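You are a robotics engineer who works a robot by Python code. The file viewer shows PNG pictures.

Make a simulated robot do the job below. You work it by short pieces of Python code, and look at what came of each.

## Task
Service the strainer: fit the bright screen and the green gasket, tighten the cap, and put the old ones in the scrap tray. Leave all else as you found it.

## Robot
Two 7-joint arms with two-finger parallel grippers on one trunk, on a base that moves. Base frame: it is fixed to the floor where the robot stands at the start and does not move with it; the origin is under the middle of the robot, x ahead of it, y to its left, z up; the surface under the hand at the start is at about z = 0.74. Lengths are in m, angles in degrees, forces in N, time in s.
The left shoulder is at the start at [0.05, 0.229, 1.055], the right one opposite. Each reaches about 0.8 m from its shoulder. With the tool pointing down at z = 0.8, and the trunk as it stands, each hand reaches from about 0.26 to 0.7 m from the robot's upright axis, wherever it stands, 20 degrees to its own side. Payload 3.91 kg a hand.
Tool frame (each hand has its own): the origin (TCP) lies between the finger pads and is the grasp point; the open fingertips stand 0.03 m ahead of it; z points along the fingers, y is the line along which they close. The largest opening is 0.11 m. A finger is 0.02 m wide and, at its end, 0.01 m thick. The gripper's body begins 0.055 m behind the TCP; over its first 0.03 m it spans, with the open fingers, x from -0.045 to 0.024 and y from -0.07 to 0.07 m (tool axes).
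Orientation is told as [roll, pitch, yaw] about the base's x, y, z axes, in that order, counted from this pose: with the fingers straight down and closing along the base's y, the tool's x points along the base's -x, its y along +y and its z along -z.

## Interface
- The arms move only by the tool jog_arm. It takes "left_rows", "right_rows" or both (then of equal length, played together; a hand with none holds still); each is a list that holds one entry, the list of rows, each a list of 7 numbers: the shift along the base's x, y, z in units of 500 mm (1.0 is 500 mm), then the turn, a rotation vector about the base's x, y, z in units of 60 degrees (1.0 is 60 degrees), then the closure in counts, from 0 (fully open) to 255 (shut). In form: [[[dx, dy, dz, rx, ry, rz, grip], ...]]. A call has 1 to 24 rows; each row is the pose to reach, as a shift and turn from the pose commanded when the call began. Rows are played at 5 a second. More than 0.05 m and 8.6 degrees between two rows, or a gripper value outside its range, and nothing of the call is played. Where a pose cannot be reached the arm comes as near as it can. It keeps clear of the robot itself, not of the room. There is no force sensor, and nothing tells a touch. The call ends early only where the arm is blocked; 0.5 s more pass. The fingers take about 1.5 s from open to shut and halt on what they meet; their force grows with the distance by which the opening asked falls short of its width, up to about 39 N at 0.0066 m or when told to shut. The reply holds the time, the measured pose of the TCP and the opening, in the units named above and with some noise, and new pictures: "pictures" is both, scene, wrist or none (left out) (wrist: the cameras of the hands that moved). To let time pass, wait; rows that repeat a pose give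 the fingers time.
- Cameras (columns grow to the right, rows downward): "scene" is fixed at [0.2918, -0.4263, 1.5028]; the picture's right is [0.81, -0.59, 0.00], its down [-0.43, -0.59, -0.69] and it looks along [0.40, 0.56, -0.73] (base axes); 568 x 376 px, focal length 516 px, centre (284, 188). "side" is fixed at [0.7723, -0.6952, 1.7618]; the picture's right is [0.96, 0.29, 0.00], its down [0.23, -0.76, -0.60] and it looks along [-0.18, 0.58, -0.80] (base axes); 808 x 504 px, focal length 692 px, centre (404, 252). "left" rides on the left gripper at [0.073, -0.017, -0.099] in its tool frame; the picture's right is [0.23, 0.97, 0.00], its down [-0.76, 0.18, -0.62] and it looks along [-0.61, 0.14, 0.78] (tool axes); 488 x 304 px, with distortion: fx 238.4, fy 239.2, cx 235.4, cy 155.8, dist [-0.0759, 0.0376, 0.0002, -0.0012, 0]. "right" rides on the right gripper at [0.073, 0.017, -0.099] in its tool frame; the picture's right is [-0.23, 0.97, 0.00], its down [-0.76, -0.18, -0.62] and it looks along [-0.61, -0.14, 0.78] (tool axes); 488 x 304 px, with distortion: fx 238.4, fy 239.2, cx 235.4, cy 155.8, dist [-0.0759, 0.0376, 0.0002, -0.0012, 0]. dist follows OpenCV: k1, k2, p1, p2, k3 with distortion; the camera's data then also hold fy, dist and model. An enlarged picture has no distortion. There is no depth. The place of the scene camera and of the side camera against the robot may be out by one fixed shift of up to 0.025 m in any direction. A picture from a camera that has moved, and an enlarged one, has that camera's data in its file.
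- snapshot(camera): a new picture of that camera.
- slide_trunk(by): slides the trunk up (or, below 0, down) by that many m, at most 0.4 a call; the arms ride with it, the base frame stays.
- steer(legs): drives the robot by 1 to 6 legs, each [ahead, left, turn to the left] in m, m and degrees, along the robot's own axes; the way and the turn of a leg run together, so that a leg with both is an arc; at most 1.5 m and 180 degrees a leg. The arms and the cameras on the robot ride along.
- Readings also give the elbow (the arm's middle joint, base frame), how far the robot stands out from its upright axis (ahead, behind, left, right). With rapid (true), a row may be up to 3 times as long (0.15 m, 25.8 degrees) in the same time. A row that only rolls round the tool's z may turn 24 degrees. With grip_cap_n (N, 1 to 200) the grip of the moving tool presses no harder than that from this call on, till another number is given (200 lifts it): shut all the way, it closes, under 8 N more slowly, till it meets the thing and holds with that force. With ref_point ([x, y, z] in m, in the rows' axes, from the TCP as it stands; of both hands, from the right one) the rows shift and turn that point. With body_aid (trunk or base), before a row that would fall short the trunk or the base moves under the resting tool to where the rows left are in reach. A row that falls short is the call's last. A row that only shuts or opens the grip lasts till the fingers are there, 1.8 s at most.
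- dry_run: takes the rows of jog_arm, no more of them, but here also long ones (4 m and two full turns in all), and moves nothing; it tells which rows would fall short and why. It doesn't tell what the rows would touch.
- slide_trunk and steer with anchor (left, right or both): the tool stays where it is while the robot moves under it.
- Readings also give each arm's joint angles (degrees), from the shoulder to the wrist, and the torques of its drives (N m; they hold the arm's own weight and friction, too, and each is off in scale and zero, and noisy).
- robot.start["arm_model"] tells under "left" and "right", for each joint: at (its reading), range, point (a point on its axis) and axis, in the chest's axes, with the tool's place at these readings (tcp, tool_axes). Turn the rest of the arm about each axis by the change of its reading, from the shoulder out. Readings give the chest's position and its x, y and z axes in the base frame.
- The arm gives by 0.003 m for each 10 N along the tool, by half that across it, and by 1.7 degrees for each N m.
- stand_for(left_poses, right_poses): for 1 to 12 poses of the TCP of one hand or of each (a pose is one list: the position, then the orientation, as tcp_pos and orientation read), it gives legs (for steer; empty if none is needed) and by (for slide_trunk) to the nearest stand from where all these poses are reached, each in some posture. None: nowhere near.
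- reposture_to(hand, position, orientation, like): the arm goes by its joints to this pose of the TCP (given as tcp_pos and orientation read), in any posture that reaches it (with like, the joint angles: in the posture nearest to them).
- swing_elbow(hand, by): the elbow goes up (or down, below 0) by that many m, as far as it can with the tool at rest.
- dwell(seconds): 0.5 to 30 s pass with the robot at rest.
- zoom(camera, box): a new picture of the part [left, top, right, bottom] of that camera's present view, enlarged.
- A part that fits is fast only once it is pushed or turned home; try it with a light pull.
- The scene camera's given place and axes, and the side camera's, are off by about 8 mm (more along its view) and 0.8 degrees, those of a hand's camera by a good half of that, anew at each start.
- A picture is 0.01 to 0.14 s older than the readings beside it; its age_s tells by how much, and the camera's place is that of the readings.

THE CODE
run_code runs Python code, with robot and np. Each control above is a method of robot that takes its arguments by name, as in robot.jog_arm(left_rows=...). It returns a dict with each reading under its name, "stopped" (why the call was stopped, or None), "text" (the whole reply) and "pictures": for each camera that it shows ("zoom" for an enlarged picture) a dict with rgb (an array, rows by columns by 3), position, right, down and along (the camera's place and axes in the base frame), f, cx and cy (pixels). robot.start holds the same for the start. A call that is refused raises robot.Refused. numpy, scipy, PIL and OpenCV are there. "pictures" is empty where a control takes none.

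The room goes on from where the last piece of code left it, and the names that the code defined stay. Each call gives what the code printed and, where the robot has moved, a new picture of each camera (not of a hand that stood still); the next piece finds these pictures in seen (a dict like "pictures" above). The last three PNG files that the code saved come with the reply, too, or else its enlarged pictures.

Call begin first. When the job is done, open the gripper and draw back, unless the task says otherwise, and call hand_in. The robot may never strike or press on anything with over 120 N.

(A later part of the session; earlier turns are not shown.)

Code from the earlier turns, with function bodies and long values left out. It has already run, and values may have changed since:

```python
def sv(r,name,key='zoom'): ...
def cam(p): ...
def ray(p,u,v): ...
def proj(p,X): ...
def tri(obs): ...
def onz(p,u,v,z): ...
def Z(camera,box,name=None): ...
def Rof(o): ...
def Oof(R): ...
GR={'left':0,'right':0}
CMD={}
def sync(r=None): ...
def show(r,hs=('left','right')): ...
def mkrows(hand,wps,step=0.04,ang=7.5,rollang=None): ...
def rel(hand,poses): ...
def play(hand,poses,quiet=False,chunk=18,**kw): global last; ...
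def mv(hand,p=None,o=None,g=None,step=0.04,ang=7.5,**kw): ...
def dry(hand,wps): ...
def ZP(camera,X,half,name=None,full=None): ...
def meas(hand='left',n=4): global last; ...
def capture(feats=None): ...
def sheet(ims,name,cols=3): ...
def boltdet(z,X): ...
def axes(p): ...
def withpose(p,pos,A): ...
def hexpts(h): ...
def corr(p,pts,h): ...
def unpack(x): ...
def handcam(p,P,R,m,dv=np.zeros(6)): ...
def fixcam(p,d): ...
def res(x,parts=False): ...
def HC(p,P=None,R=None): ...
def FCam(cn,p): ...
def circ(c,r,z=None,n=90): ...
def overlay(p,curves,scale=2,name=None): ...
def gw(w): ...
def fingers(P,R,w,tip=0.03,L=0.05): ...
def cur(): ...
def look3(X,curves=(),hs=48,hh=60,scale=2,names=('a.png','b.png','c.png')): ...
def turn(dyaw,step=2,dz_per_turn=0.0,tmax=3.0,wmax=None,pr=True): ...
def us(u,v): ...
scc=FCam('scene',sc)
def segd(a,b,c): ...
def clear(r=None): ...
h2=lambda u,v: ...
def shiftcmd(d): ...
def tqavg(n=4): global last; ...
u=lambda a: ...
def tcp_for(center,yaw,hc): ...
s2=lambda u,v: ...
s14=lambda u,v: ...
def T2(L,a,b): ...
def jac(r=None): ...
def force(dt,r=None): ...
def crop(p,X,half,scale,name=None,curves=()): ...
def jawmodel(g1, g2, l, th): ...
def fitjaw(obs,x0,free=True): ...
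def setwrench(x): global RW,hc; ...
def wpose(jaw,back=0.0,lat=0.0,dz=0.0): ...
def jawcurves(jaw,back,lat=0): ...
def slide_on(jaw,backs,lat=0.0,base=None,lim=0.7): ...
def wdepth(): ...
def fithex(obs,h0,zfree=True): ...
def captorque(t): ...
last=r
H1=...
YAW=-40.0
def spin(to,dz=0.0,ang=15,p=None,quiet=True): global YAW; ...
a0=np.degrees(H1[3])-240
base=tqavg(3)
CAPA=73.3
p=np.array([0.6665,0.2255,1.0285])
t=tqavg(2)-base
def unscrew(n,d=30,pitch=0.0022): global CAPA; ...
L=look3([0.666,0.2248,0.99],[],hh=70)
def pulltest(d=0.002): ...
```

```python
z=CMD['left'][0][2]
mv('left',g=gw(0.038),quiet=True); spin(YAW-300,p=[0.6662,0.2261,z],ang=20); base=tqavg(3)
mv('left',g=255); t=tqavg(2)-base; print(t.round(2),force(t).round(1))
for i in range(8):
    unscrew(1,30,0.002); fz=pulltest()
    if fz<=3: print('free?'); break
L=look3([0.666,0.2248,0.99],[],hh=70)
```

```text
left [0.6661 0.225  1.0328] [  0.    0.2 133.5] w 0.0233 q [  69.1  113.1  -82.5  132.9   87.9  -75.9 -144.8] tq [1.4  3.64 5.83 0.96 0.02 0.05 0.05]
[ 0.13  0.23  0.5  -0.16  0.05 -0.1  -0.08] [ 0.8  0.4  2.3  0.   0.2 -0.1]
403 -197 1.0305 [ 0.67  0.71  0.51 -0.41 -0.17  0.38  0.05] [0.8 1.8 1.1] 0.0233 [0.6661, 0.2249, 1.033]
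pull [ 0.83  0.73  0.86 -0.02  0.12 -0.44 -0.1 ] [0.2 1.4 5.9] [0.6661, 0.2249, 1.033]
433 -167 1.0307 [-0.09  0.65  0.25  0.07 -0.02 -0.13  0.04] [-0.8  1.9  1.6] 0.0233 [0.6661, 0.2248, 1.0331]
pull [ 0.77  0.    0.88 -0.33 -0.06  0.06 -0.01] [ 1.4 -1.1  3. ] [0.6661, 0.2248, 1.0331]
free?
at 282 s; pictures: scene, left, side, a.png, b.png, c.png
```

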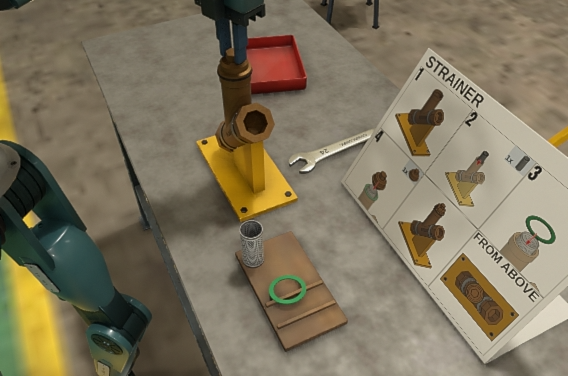

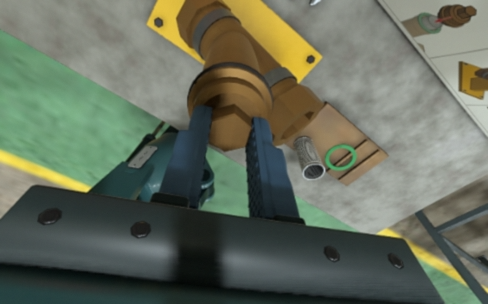

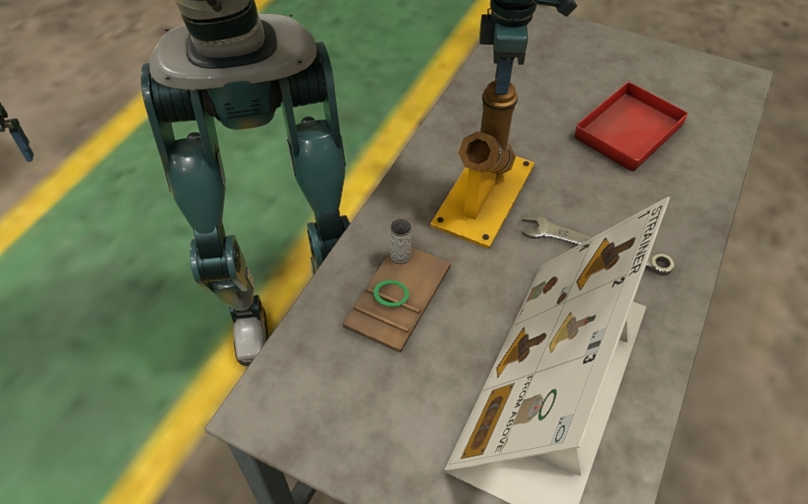

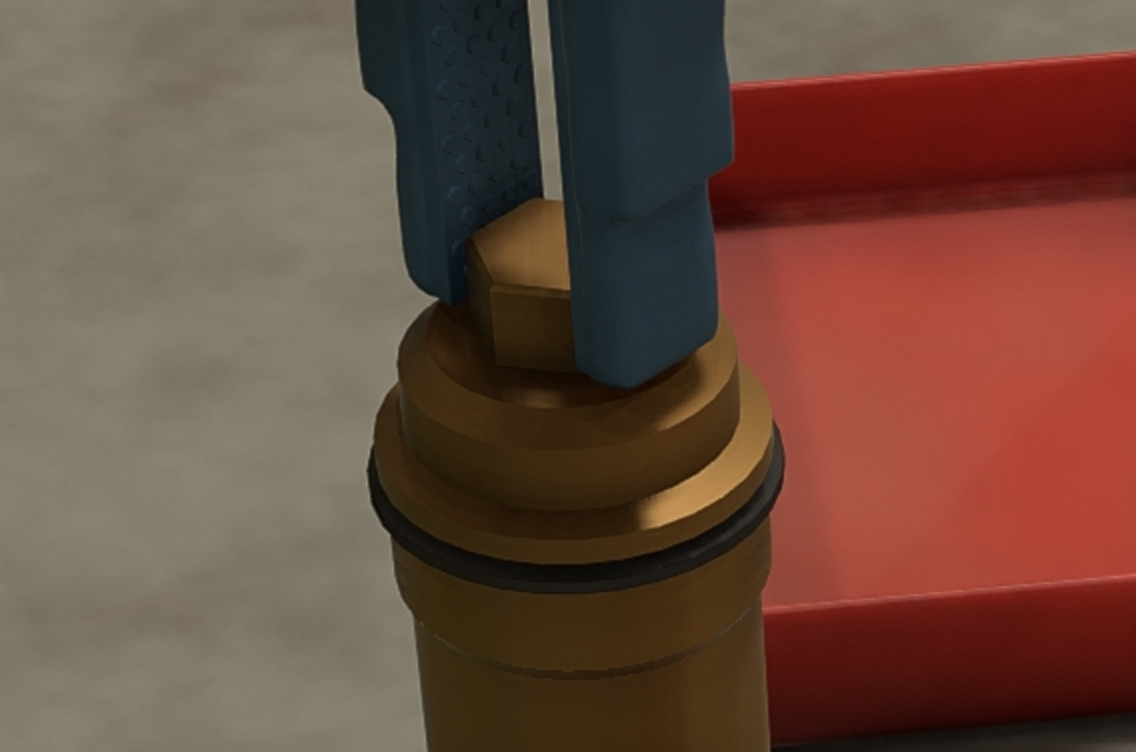

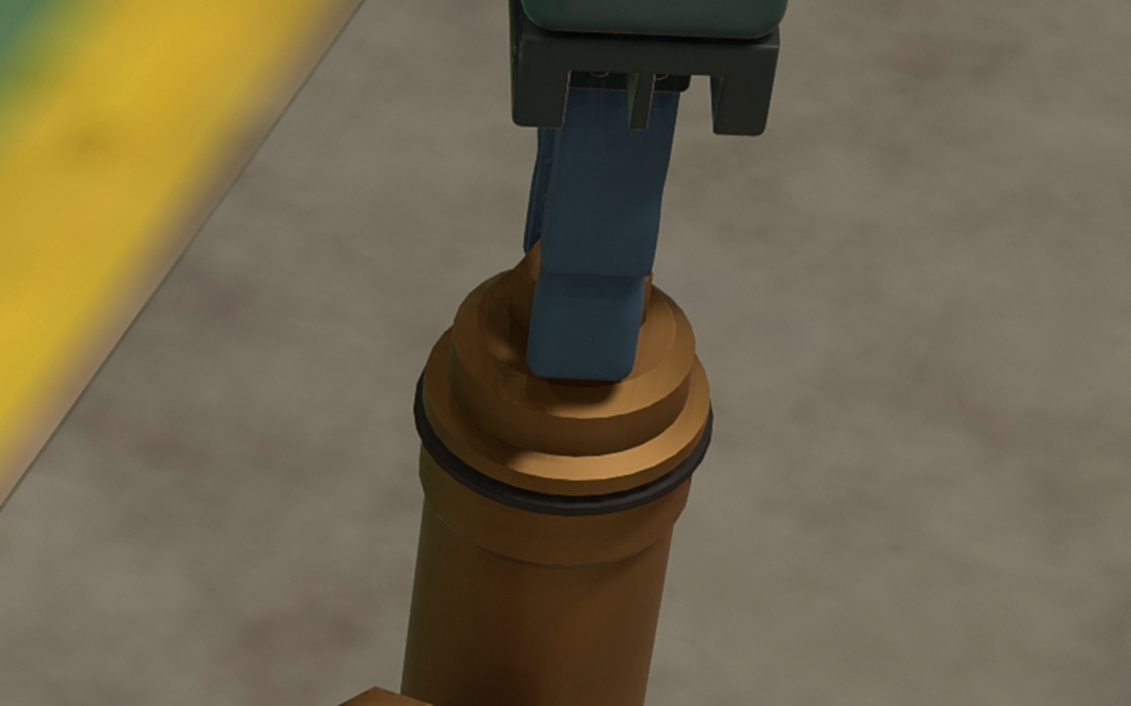

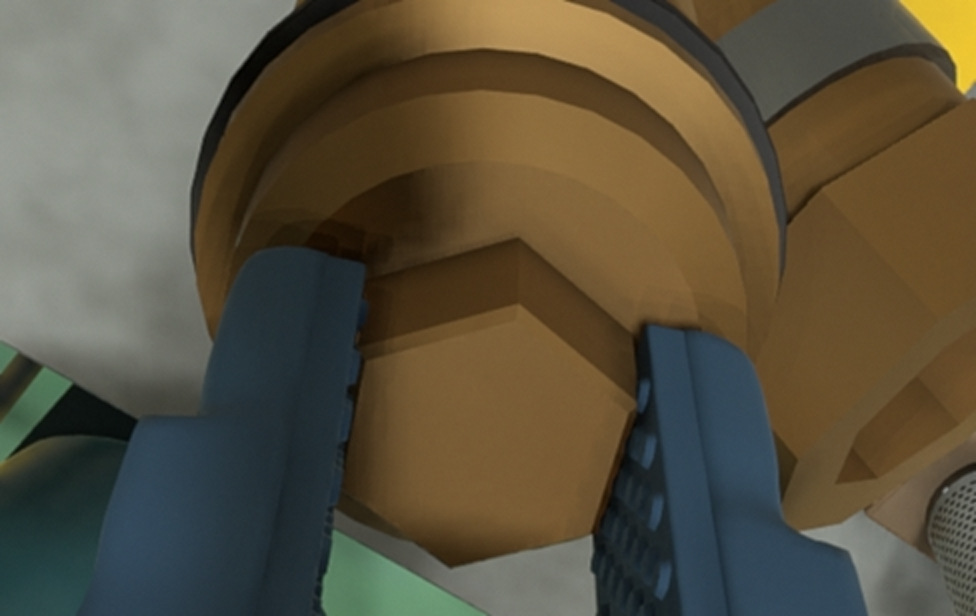

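```python
z0=last['left_tcp_pos'][2]; A0=CAPA
for i in range(15):
    unscrew(1,15,0.002)
    if last['left_tcp_pos'][2]-z0-(CAPA-A0)/360*0.002>0.0009: print('rose'); break
L=look3([0.666,0.2248,0.99],[],hh=70)
```

```text
448 -152 1.0328 [ 1.05  0.43  0.68 -0.32 -0.02 -0.14 -0.01] [1.1 0.3 3.8] 0.0233 [0.6661, 0.2248, 1.0332]
463 -137 1.0328 [ 0.8   0.16  1.06 -0.51 -0.04  0.02 -0.02] [ 2.  -0.8  3.8] 0.0233 [0.6667, 0.2247, 1.0323]
478 -122 1.0329 [ 1.97  0.38  2.19 -0.71 -0.1  -0.07  0.  ] [ 2.8 -1.6  8.7] 0.0233 [0.6668, 0.2247, 1.0324]
493 -107 1.033 [ 1.97  0.59  1.76 -0.24 -0.14 -0.    0.  ] [ 0.9 -0.1  7.5] 0.0233 [0.6668, 0.2247, 1.0325]
508 -92 1.0331 [ 1.82  0.43  1.91 -0.77 -0.1  -0.    0.04] [ 2.7 -1.3  7.5] 0.0233 [0.6669, 0.2246, 1.0326]
523 -77 1.0332 [ 1.44  0.73  0.97 -0.42 -0.02  0.02 -0.03] [1.3 1.2 4.9] 0.0233 [0.6669, 0.2247, 1.0327]
538 -62 1.0333 [ 1.71  0.1   1.68 -0.84 -0.06 -0.08  0.  ] [ 3.4 -2.   6.7] 0.0233 [0.667, 0.2247, 1.0328]
553 -47 1.0333 [ 1.33  0.35  0.69 -0.32  0.01  0.01 -0.01] [1.2 0.2 3.7] 0.0233 [0.6653, 0.2242, 1.0328]
568 -32 1.0334 [ 1.78 -0.07  2.   -0.92 -0.12  0.03  0.05] [ 3.6 -3.1  7.1] 0.0233 [0.6654, 0.2243, 1.0329]
583 -17 1.0335 [ 2.33  0.65  1.3  -0.43 -0.12 -0.03 -0.07] [1.6 0.6 6.7] 0.0233 [0.6654, 0.2243, 1.033]
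598 -2 1.0336 [ 1.73  0.72  1.89 -0.56 -0.05 -0.04  0.03] [ 1.8 -0.1  7.9] 0.0233 [0.6654, 0.2244, 1.0331]
613 13 1.0337 [ 2.06  0.21  1.41 -0.45 -0.11  0.05  0.  ] [ 1.8 -1.1  6.1] 0.0233 [0.6654, 0.2244, 1.0332]
628 28 1.0338 [ 1.06  0.18  1.21 -0.37 -0.05  0.02  0.  ] [ 1.5 -0.8  4.6] 0.0233 [0.6654, 0.2245, 1.0333]
643 43 1.0338 [ 0.98  0.18  0.81 -0.47 -0.05 -0.04  0.01] [ 1.7 -0.6  3.5] 0.0233 [0.6662, 0.2248, 1.0328]
658 58 1.0339 [ 1.7   0.58  0.87 -0.54 -0.02  0.02  0.03] [1.6 0.5 4.7] 0.0233 [0.6662, 0.2249, 1.0329]
at 302 s; pictures: scene, left, side, a.png, b.png, c.png
```

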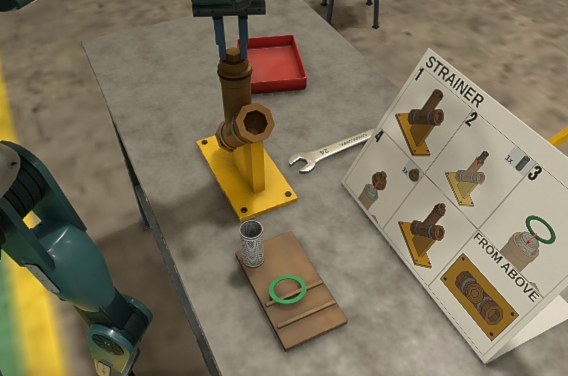

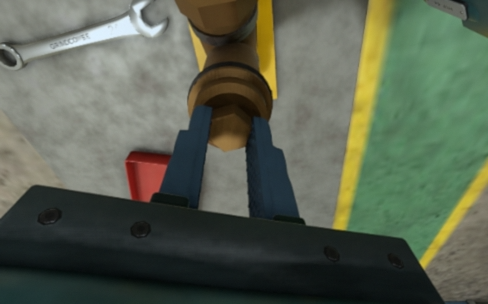

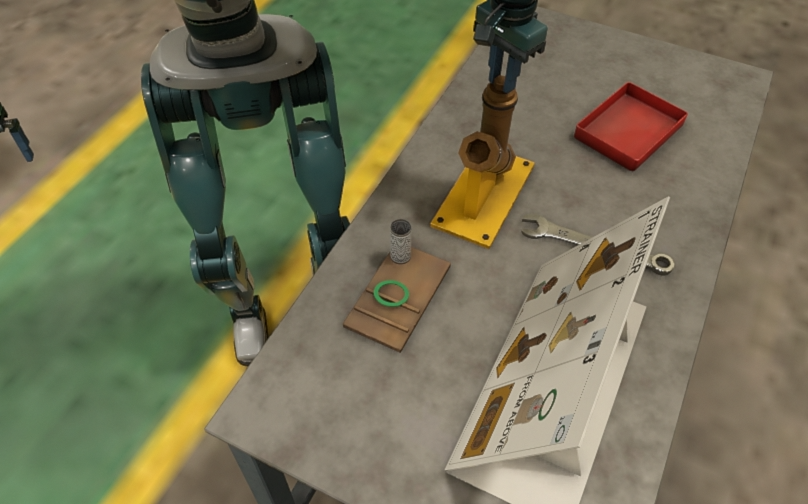

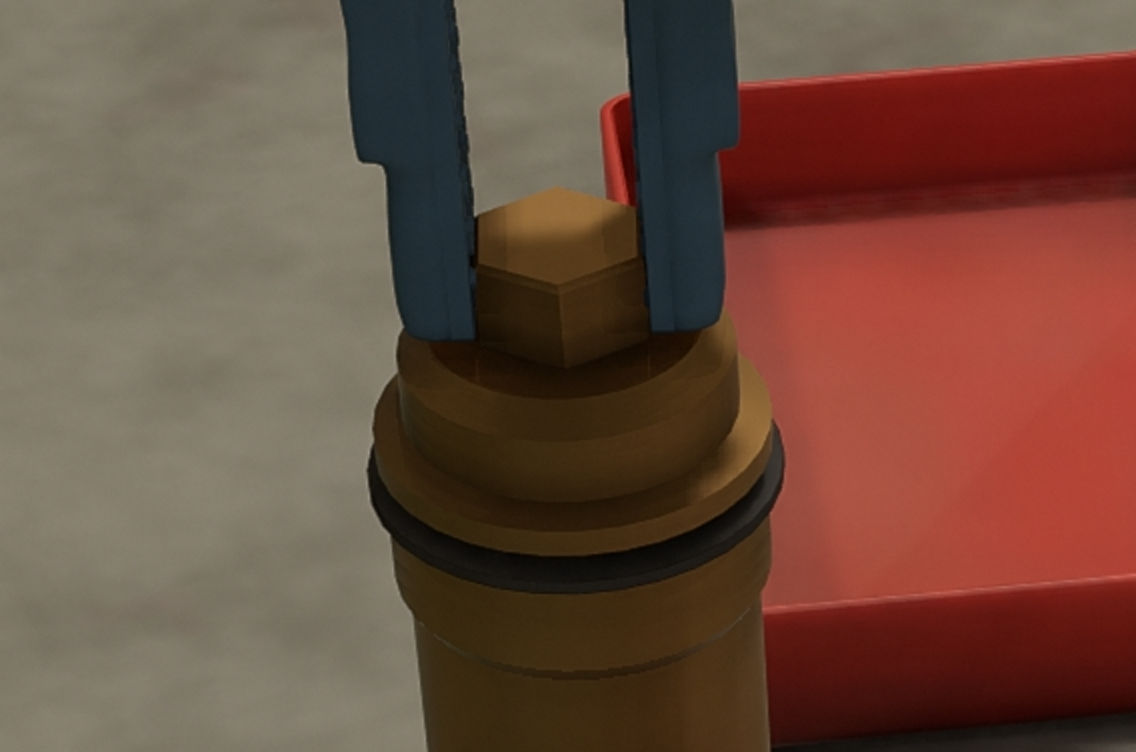

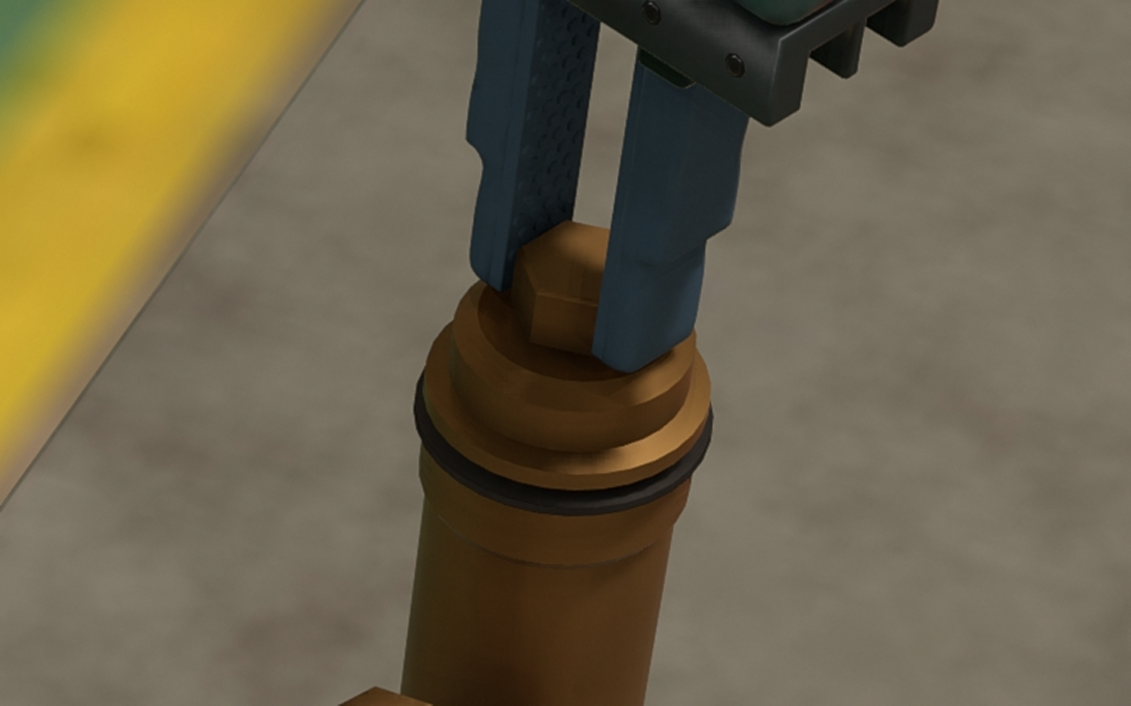

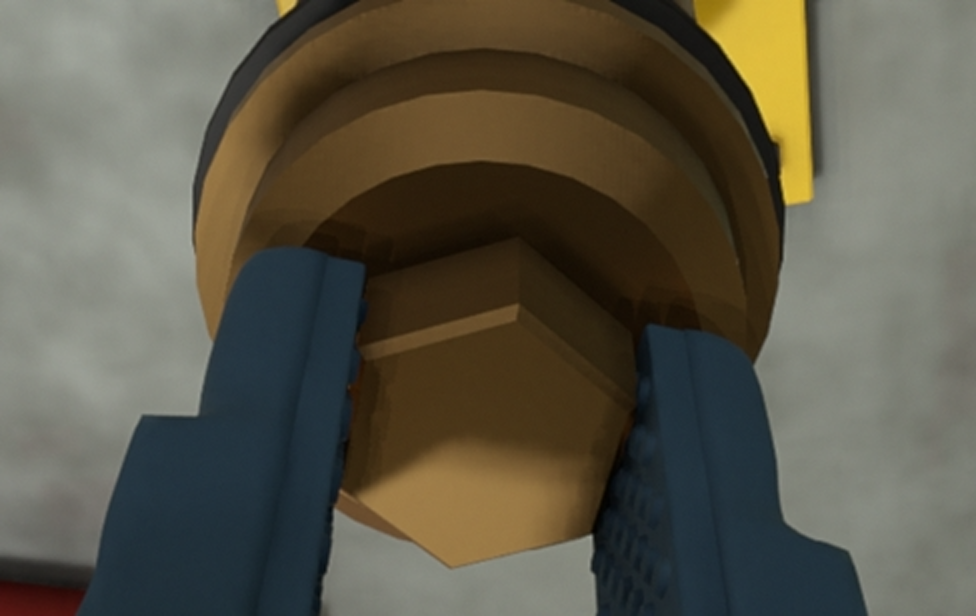

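```python
unscrew(1,15,0.002)
def regrip(d,z):
    global base
    mv('left',[0.6662,0.2261,z],quiet=True); mv('left',g=gw(0.038),quiet=True); spin(YAW+d,ang=20); base=tqavg(3)
    mv('left',g=255); t=tqavg(2)-base; print(t.round(2),force(t).round(1))
regrip(-300,CMD['left'][0][2]-0.002)
p,R=CMD['left']; mv('left',p+[0,0,0.002],quiet=True); t=tqavg(3)-base; print('pull',force(t).round(1),last['left_tcp_pos'])
def turn_till_free(n):
    global CAPA
    low=0
    for i in range(n):
        spin(YAW+15,dz=0.002*15/360,ang=7.5); CAPA+=15; t=tqavg(2)-base; f=force(t)
        print(round(CAPA),round(YAW),round(CMD['left'][0][2],4),f.round(1)[:3],t[6].round(2),last['left_tcp_pos'])
        low=low+1 if f[2]<2.8 else 0
        if low>=2: print('free?'); return True
    return False
turn_till_free(20)
L=look3([0.666,0.2248,0.99],[],hh=70)
```

```text
673 73 1.034 [ 0.94  0.38  1.32 -0.37 -0.05 -0.04 -0.03] [ 1.4 -0.3  5.2] 0.0233 [0.6661, 0.2249, 1.033]
left [0.6667 0.2242 1.0329] [ -0.1   0.  133.4] w 0.0238 q [  65.   113.5  -78.1  133.    89.4  -75.3 -144.9] tq [ 1.53  4.09  5.11  0.23  0.03 -0.07  0.04]
[-0.06  0.02  0.28 -0.3  -0.07 -0.04 -0.07] [ 1.2 -0.3  0.6  0.1  0.2 -0.1]
pull [ 2.5  0.1  6.8  0.1  0.3 -0. ] [0.6668, 0.2242, 1.033]
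688 -212 1.0341 [3.7 0.5 6.8] -0.0 [0.6668, 0.2243, 1.0331]
703 -197 1.0342 [2.6 0.4 7.2] -0.01 [0.6669, 0.2243, 1.0331]
718 -182 1.0343 [3.2 0.9 7.1] -0.05 [0.6669, 0.2244, 1.0332]
733 -167 1.0343 [2.2 0.7 6.3] -0.04 [0.6663, 0.2249, 1.0329]
748 -152 1.0344 [2.5 0.5 6.3] -0.01 [0.6663, 0.225, 1.033]
763 -137 1.0345 [ 2.8 -0.2  7.5] -0.0 [0.6662, 0.225, 1.0331]
778 -122 1.0346 [ 3.8 -1.1 10.1] -0.02 [0.6662, 0.2251, 1.0332]
793 -107 1.0347 [1.8 0.8 6.3] -0.02 [0.6661, 0.2252, 1.0333]
808 -92 1.0348 [ 3.2 -1.   7. ] -0.04 [0.666, 0.2252, 1.0334]
823 -77 1.0348 [4.3 0.  9.9] 0.01 [0.6658, 0.2255, 1.0339]
838 -62 1.0349 [4.8 0.4 9.9] -0.05 [0.6657, 0.2255, 1.034]
853 -47 1.035 [ 3.2 -0.4  8.6] -0.04 [0.6656, 0.2254, 1.0341]
868 -32 1.0351 [2.7 0.3 6.6] -0.0 [0.6655, 0.2254, 1.0342]
883 -17 1.0352 [ 3.8 -1.7  6.6] -0.03 [0.6655, 0.2253, 1.0343]
898 -2 1.0353 [ 4.9 -1.7  8.6] 0.03 [0.6655, 0.2252, 1.0344]
913 13 1.0353 [ 6.1 -1.5  6.3] -0.01 [0.6664, 0.2243, 1.0343]
928 28 1.0354 [ 9.  -1.5  9.6] 0.03 [0.6664, 0.2243, 1.0344]
943 43 1.0355 [ 3.6 -1.3  8.9] -0.03 [0.6665, 0.2242, 1.0345]
958 58 1.0356 [ 4.  -1.   8.6] 0.05 [0.6665, 0.2241, 1.0346]
973 73 1.0357 [ 5.9 -0.   6.7] 0.04 [0.6666, 0.2241, 1.0347]
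at 349 s; pictures: scene, left, side, a.png, b.png, c.png
```

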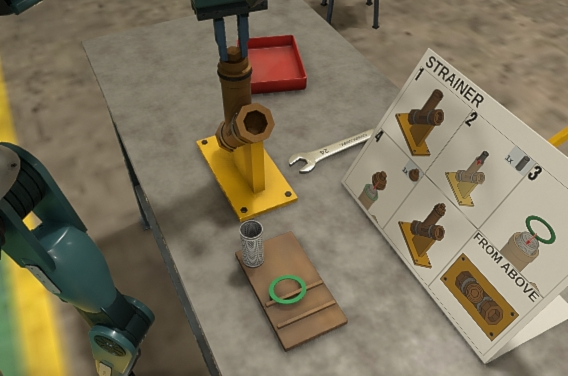

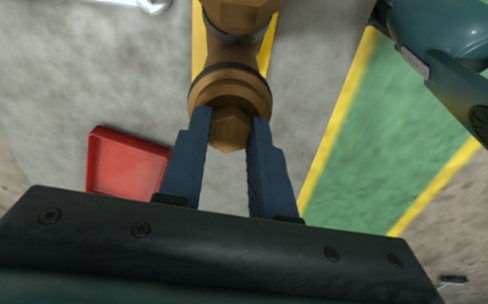

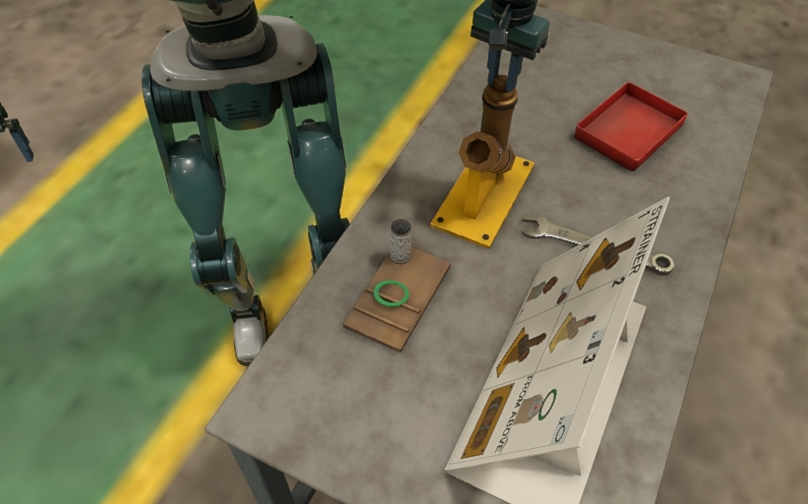

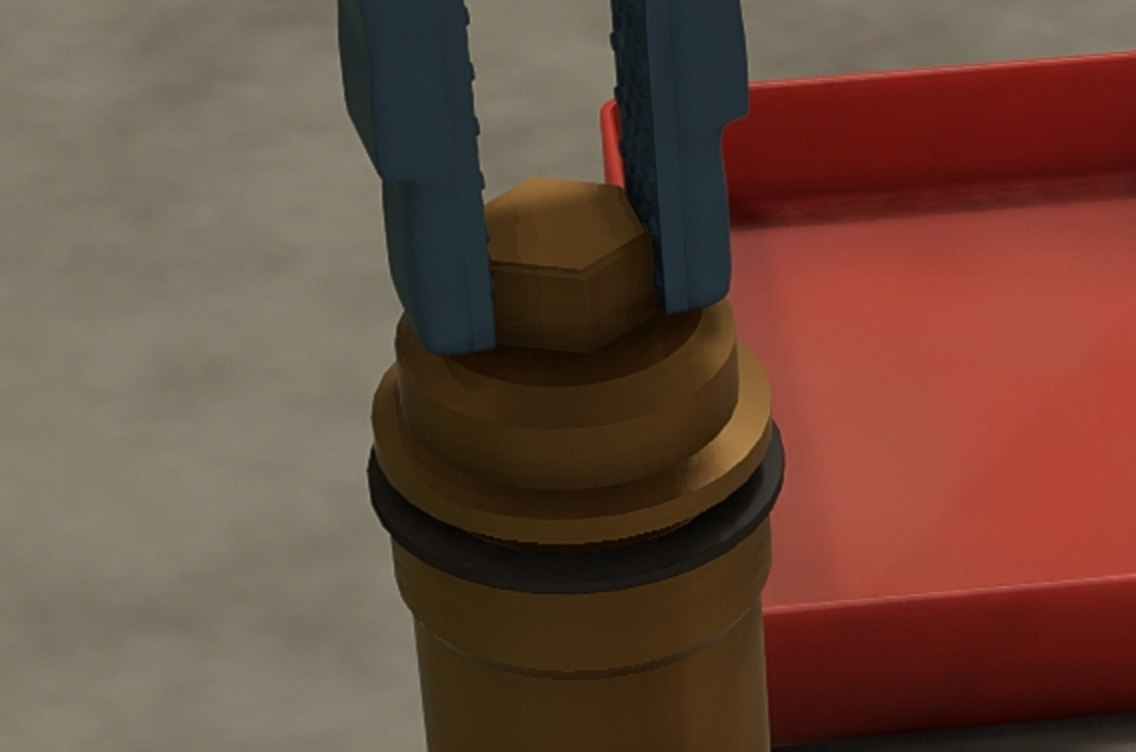

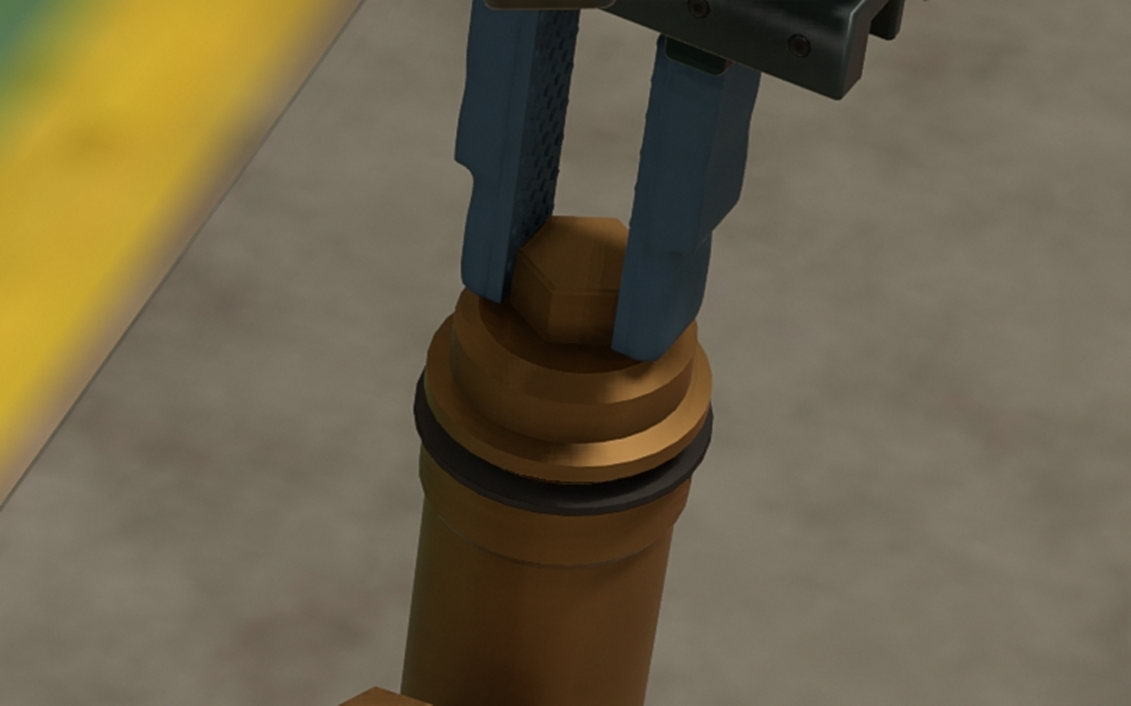

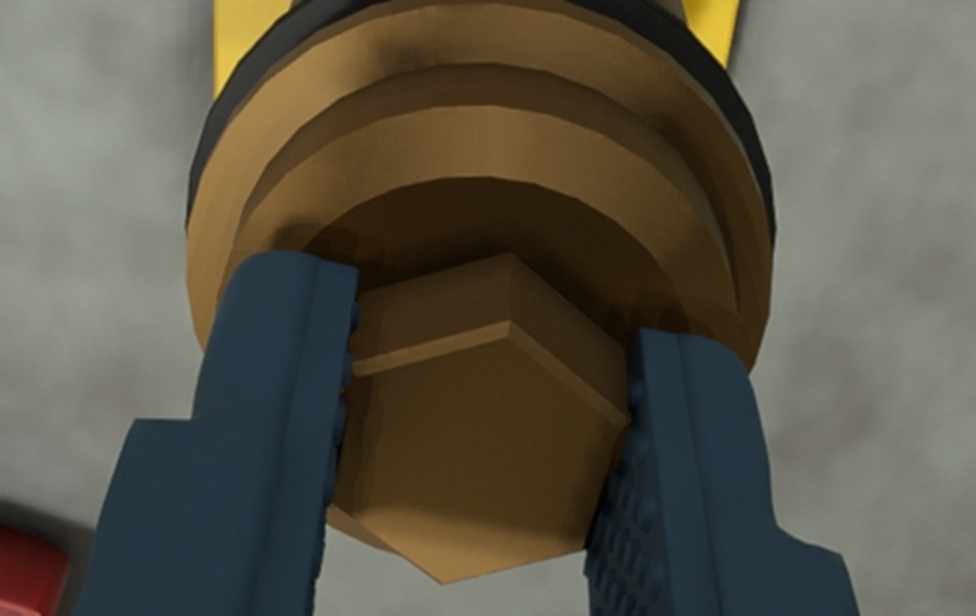

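```python
regrip(-300,CMD['left'][0][2]-0.002)
p,R=CMD['left']; mv('left',p+[0,0,0.002],quiet=True); t=tqavg(3)-base; print('pull',force(t).round(1),last['left_tcp_pos'])
turn_till_free(20)
L=look3([0.666,0.2248,0.99],[],hh=70)
```

```text
left [0.6665 0.2253 1.0347] [  0.    0.  133.3] w 0.0235 q [  64.2  113.9  -76.9  133.1   90.2  -75.2 -145.2] tq [ 1.18  3.94  4.93  0.37  0.05 -0.01 -0.07]
[-0.04  0.09  0.07  0.02 -0.02 -0.08  0.01] [-0.2  0.1  0.4  0.1 -0.   0. ]
pull [ 1.4 -0.2  3.1  0.1  0.2  0. ] [0.6665, 0.2253, 1.0347]
988 -212 1.0358 [ 2.5 -1.8  5.9] 0.02 [0.6666, 0.2253, 1.0348]
1003 -197 1.0358 [1.9 0.1 6.9] 0.01 [0.6666, 0.2253, 1.0349]
1018 -182 1.0359 [2.  0.7 6.6] -0.07 [0.6666, 0.2254, 1.035]
1033 -167 1.036 [ 1.6 -0.1  7.4] -0.0 [0.6666, 0.2254, 1.0351]
1048 -152 1.0361 [2.2 0.6 7.2] -0.01 [0.6666, 0.2254, 1.0352]
1063 -137 1.0362 [ 3.5 -1.2  9.2] -0.0 [0.6657, 0.2242, 1.0357]
1078 -122 1.0363 [2.4 0.  6.9] -0.02 [0.6656, 0.2242, 1.0358]
1093 -107 1.0363 [ 3.2 -0.7  6.4] 0.0 [0.6656, 0.2243, 1.0359]
1108 -92 1.0364 [ 1.3 -1.4  1.8] -0.03 [0.6667, 0.2245, 1.0362]
1123 -77 1.0365 [0.3 0.1 2.2] -0.04 [0.6663, 0.225, 1.0367]
free?
at 377 s; pictures: scene, left, side, a.png, b.png, c.png
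```

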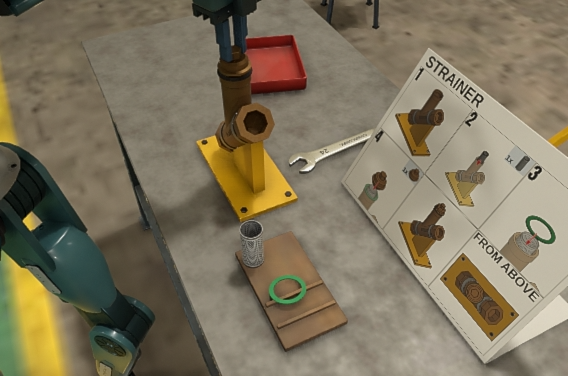

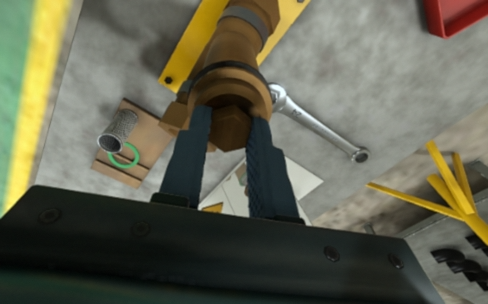

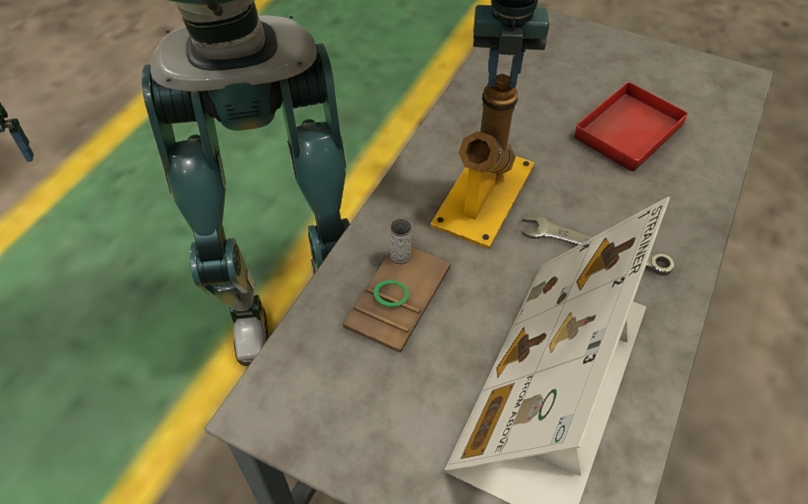

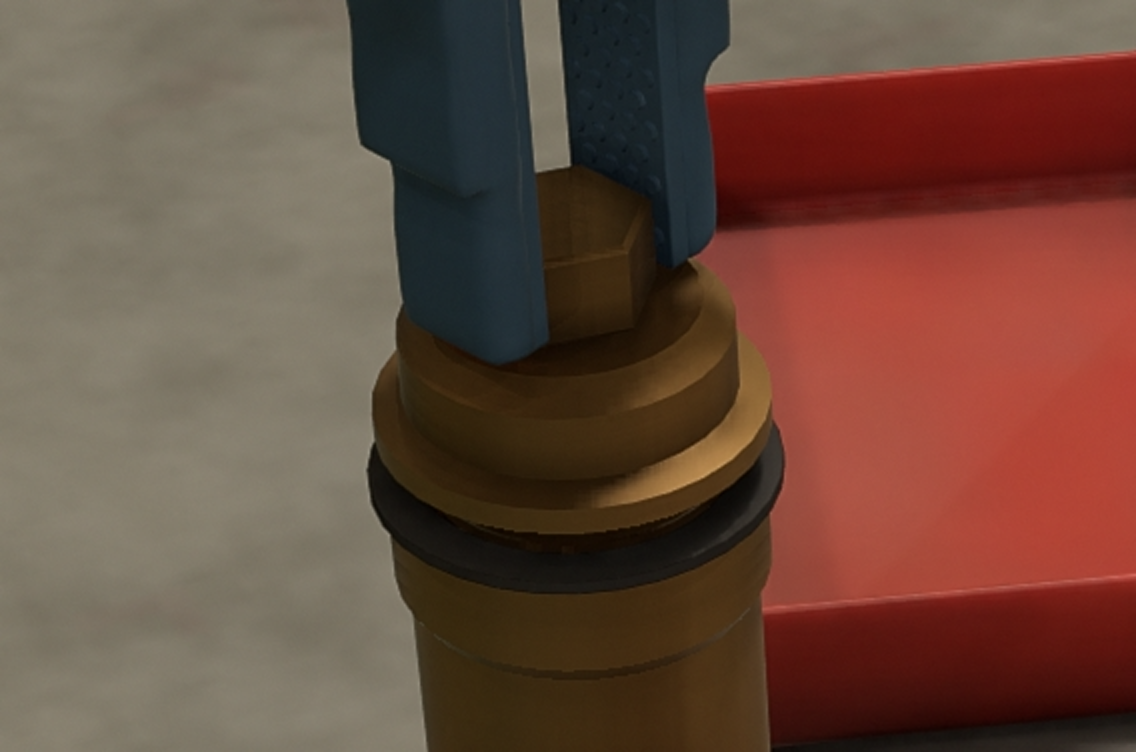

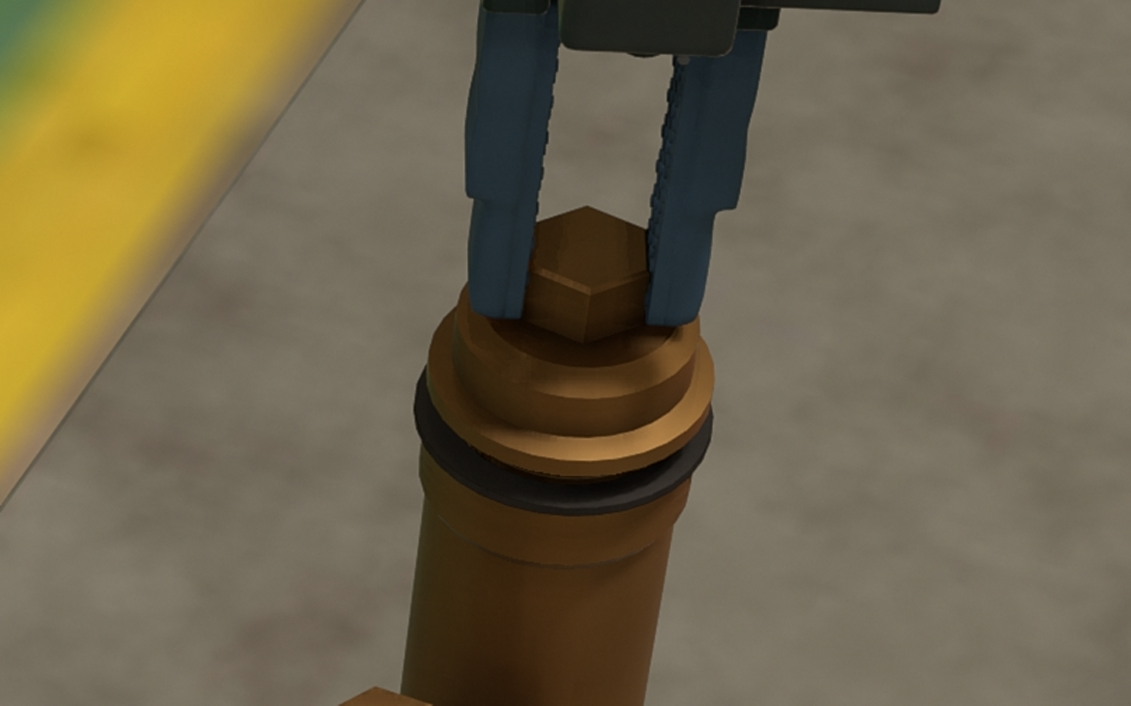

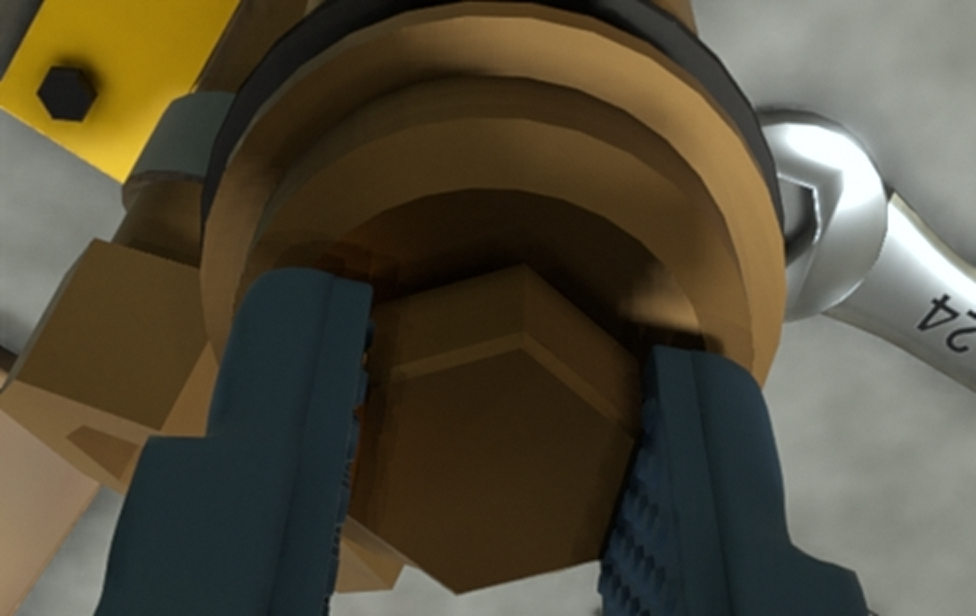

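```python
CAPFREE=(CMD['left'][0].copy(),YAW); print(CAPFREE)
p,R=CMD['left']
for dz in(0.003,0.007,0.012):
    mv('left',p+[0,0,dz],step=0.003,quiet=True); print(dz,force(tqavg(1)-base).round(1))
L=look3([0.666,0.2248,0.99],[],hh=70)
```

```text
(array([0.6662, 0.2261, 1.0365]), np.float64(-76.73440291498409))
0.003 [ 1.3 -2.2  1.5  0.5  0.2 -0. ]
0.007 [ 1.3  0.6  2.3 -0.1  0.2  0. ]
0.012 [ 1.1 -0.5  2.1  0.2  0.2  0. ]
at 381 s; pictures: scene, left, side, a.png, b.png, c.png
```

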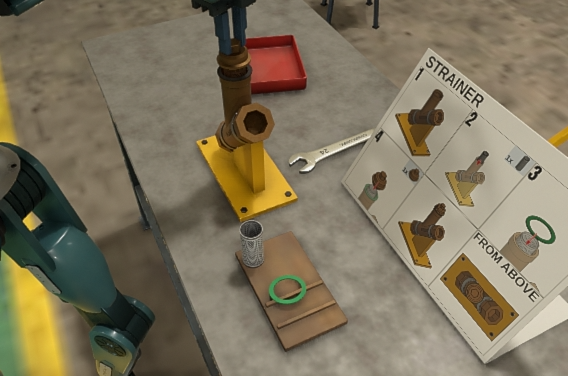

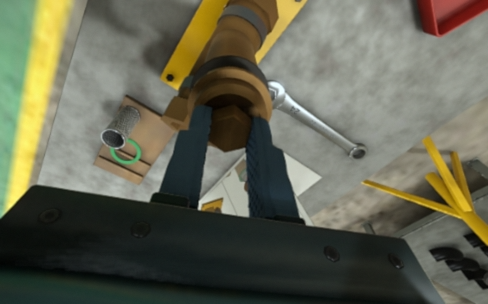

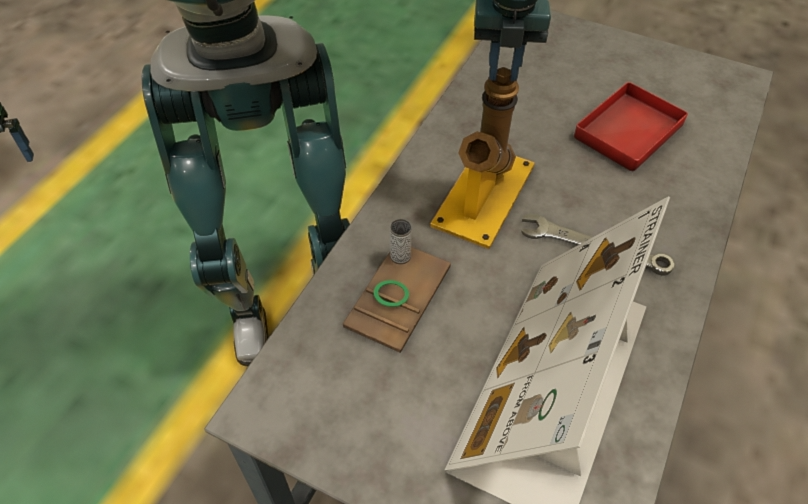

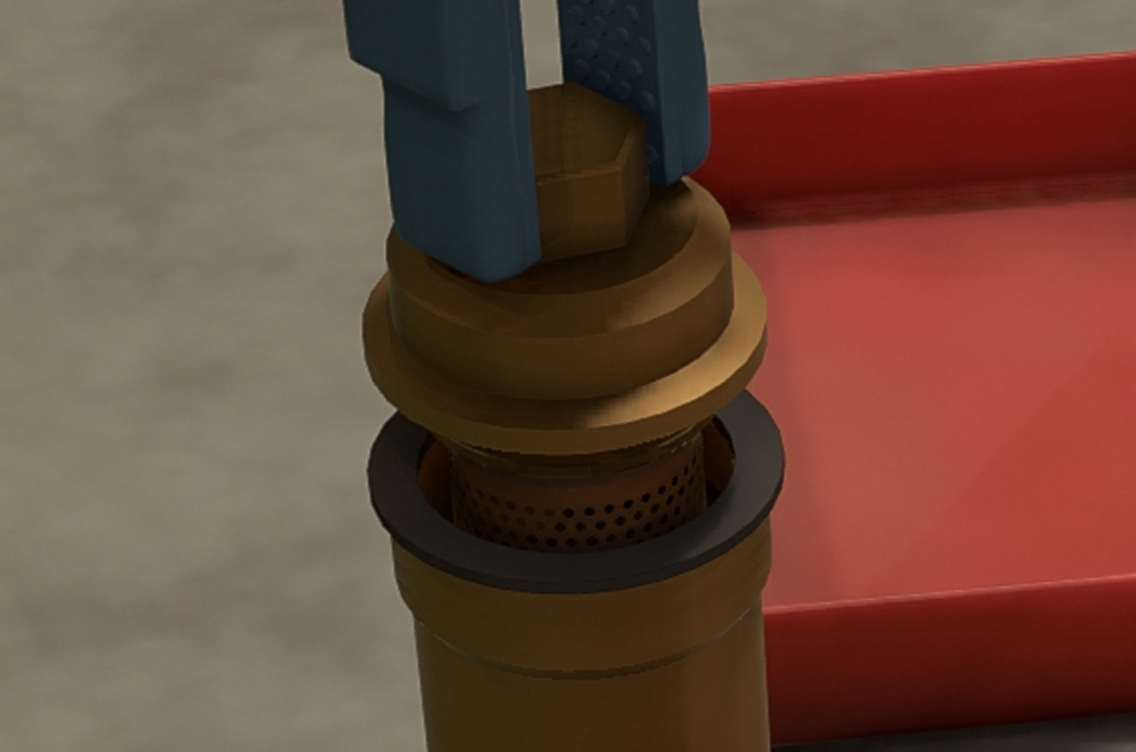

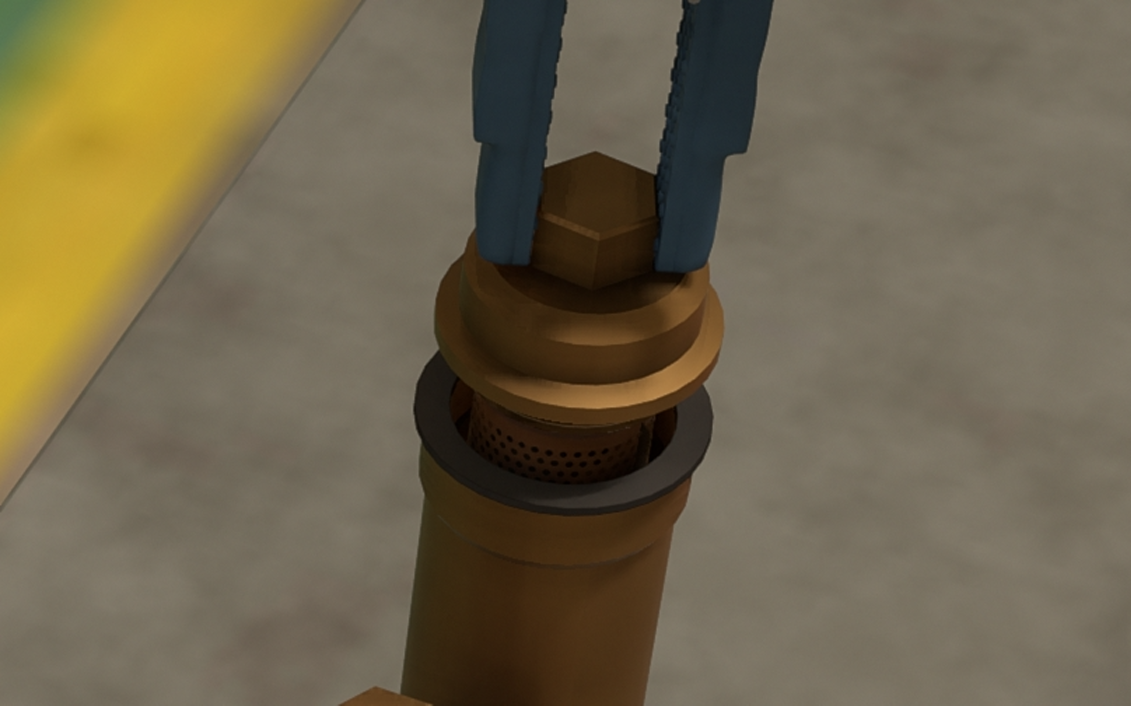

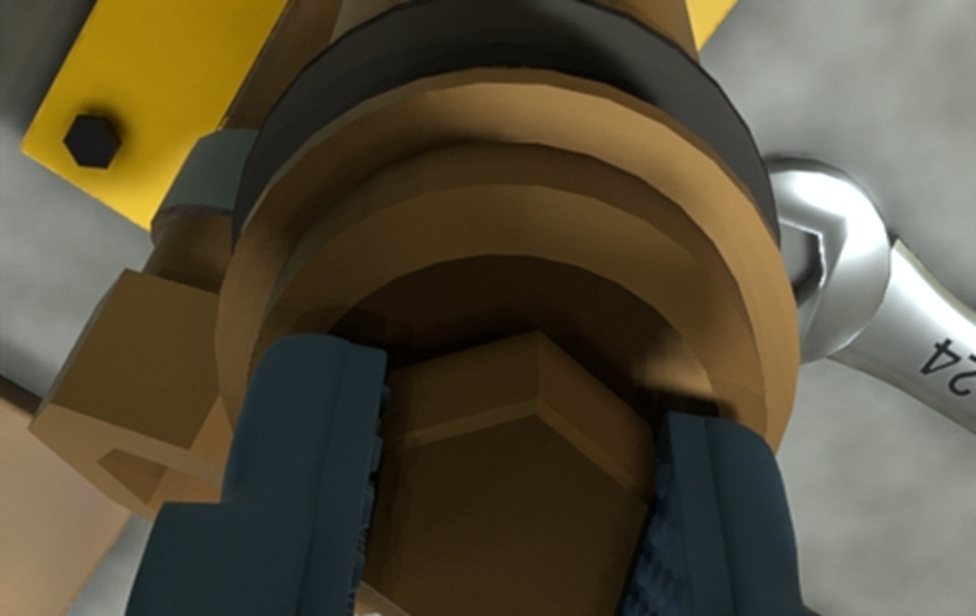

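```python
mv('left',[0.6662,0.2261,1.062],step=0.005,quiet=True); mv('left',[0.6662,0.2261,1.10],step=0.015,quiet=True)
L=look3([0.666,0.2248,0.99],[],hh=70,names=('a.png','b.png','x.png')); LOPEN=L
mv('left',[0.675,0.02,1.09],step=0.03,quiet=True); mv('left',[0.685,-0.05,0.98],step=0.03); clear(); mv('left',[0.685,-0.05,0.83],step=0.025); clear()
def feel_down(z_end,step=0.001,thr=2.2,n=2):
    b=tqavg(3); p,R=CMD['left']; z=p[2]
    while z>z_end+1e-6:
        z=max(z_end,z-step); mv('left',[p[0],p[1],z],quiet=True); f=force(tqavg(n)-b); print(round(z,4),f.round(1)[:3])
        if f[2]<-thr: return z
    return None
P,R,w=cur(); zs=FCam('scene',ZP('scene',P-[0,0,0.05],48,full=scc)); overlay(zs,[circ(P,0.022,P[2]-0.0607),circ(P,0.029,P[2]-0.0515)],2,'c.png');
```

```text
left [ 0.6838 -0.0509  0.9829] [  0.    0.1 -76.7] w 0.0235 q [ 65.1  55.6 -69.   92.5  76.3 -90.7  18.7] tq [17.81  3.16  6.95  3.19  0.08 -0.01  0.06]
shoulder [0.3942 0.2858 1.2476] elbow [0.6961 0.2494 1.1732] d upper 0.177 d fore 0.176
left [ 0.6845 -0.0517  0.8312] [  0.    0.1 -76.7] w 0.0235 q [ 52.4  47.9 -74.3  77.7  68.3 -72.4  14.2] tq [16.8   3.18  6.6   3.18  0.04  0.05  0.  ]
shoulder [0.3954 0.2845 1.2506] elbow [0.6702 0.2332 1.1162] d upper 0.117 d fore 0.108
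at 388 s; pictures: scene, left, side, b.png, x.png, c.png
```

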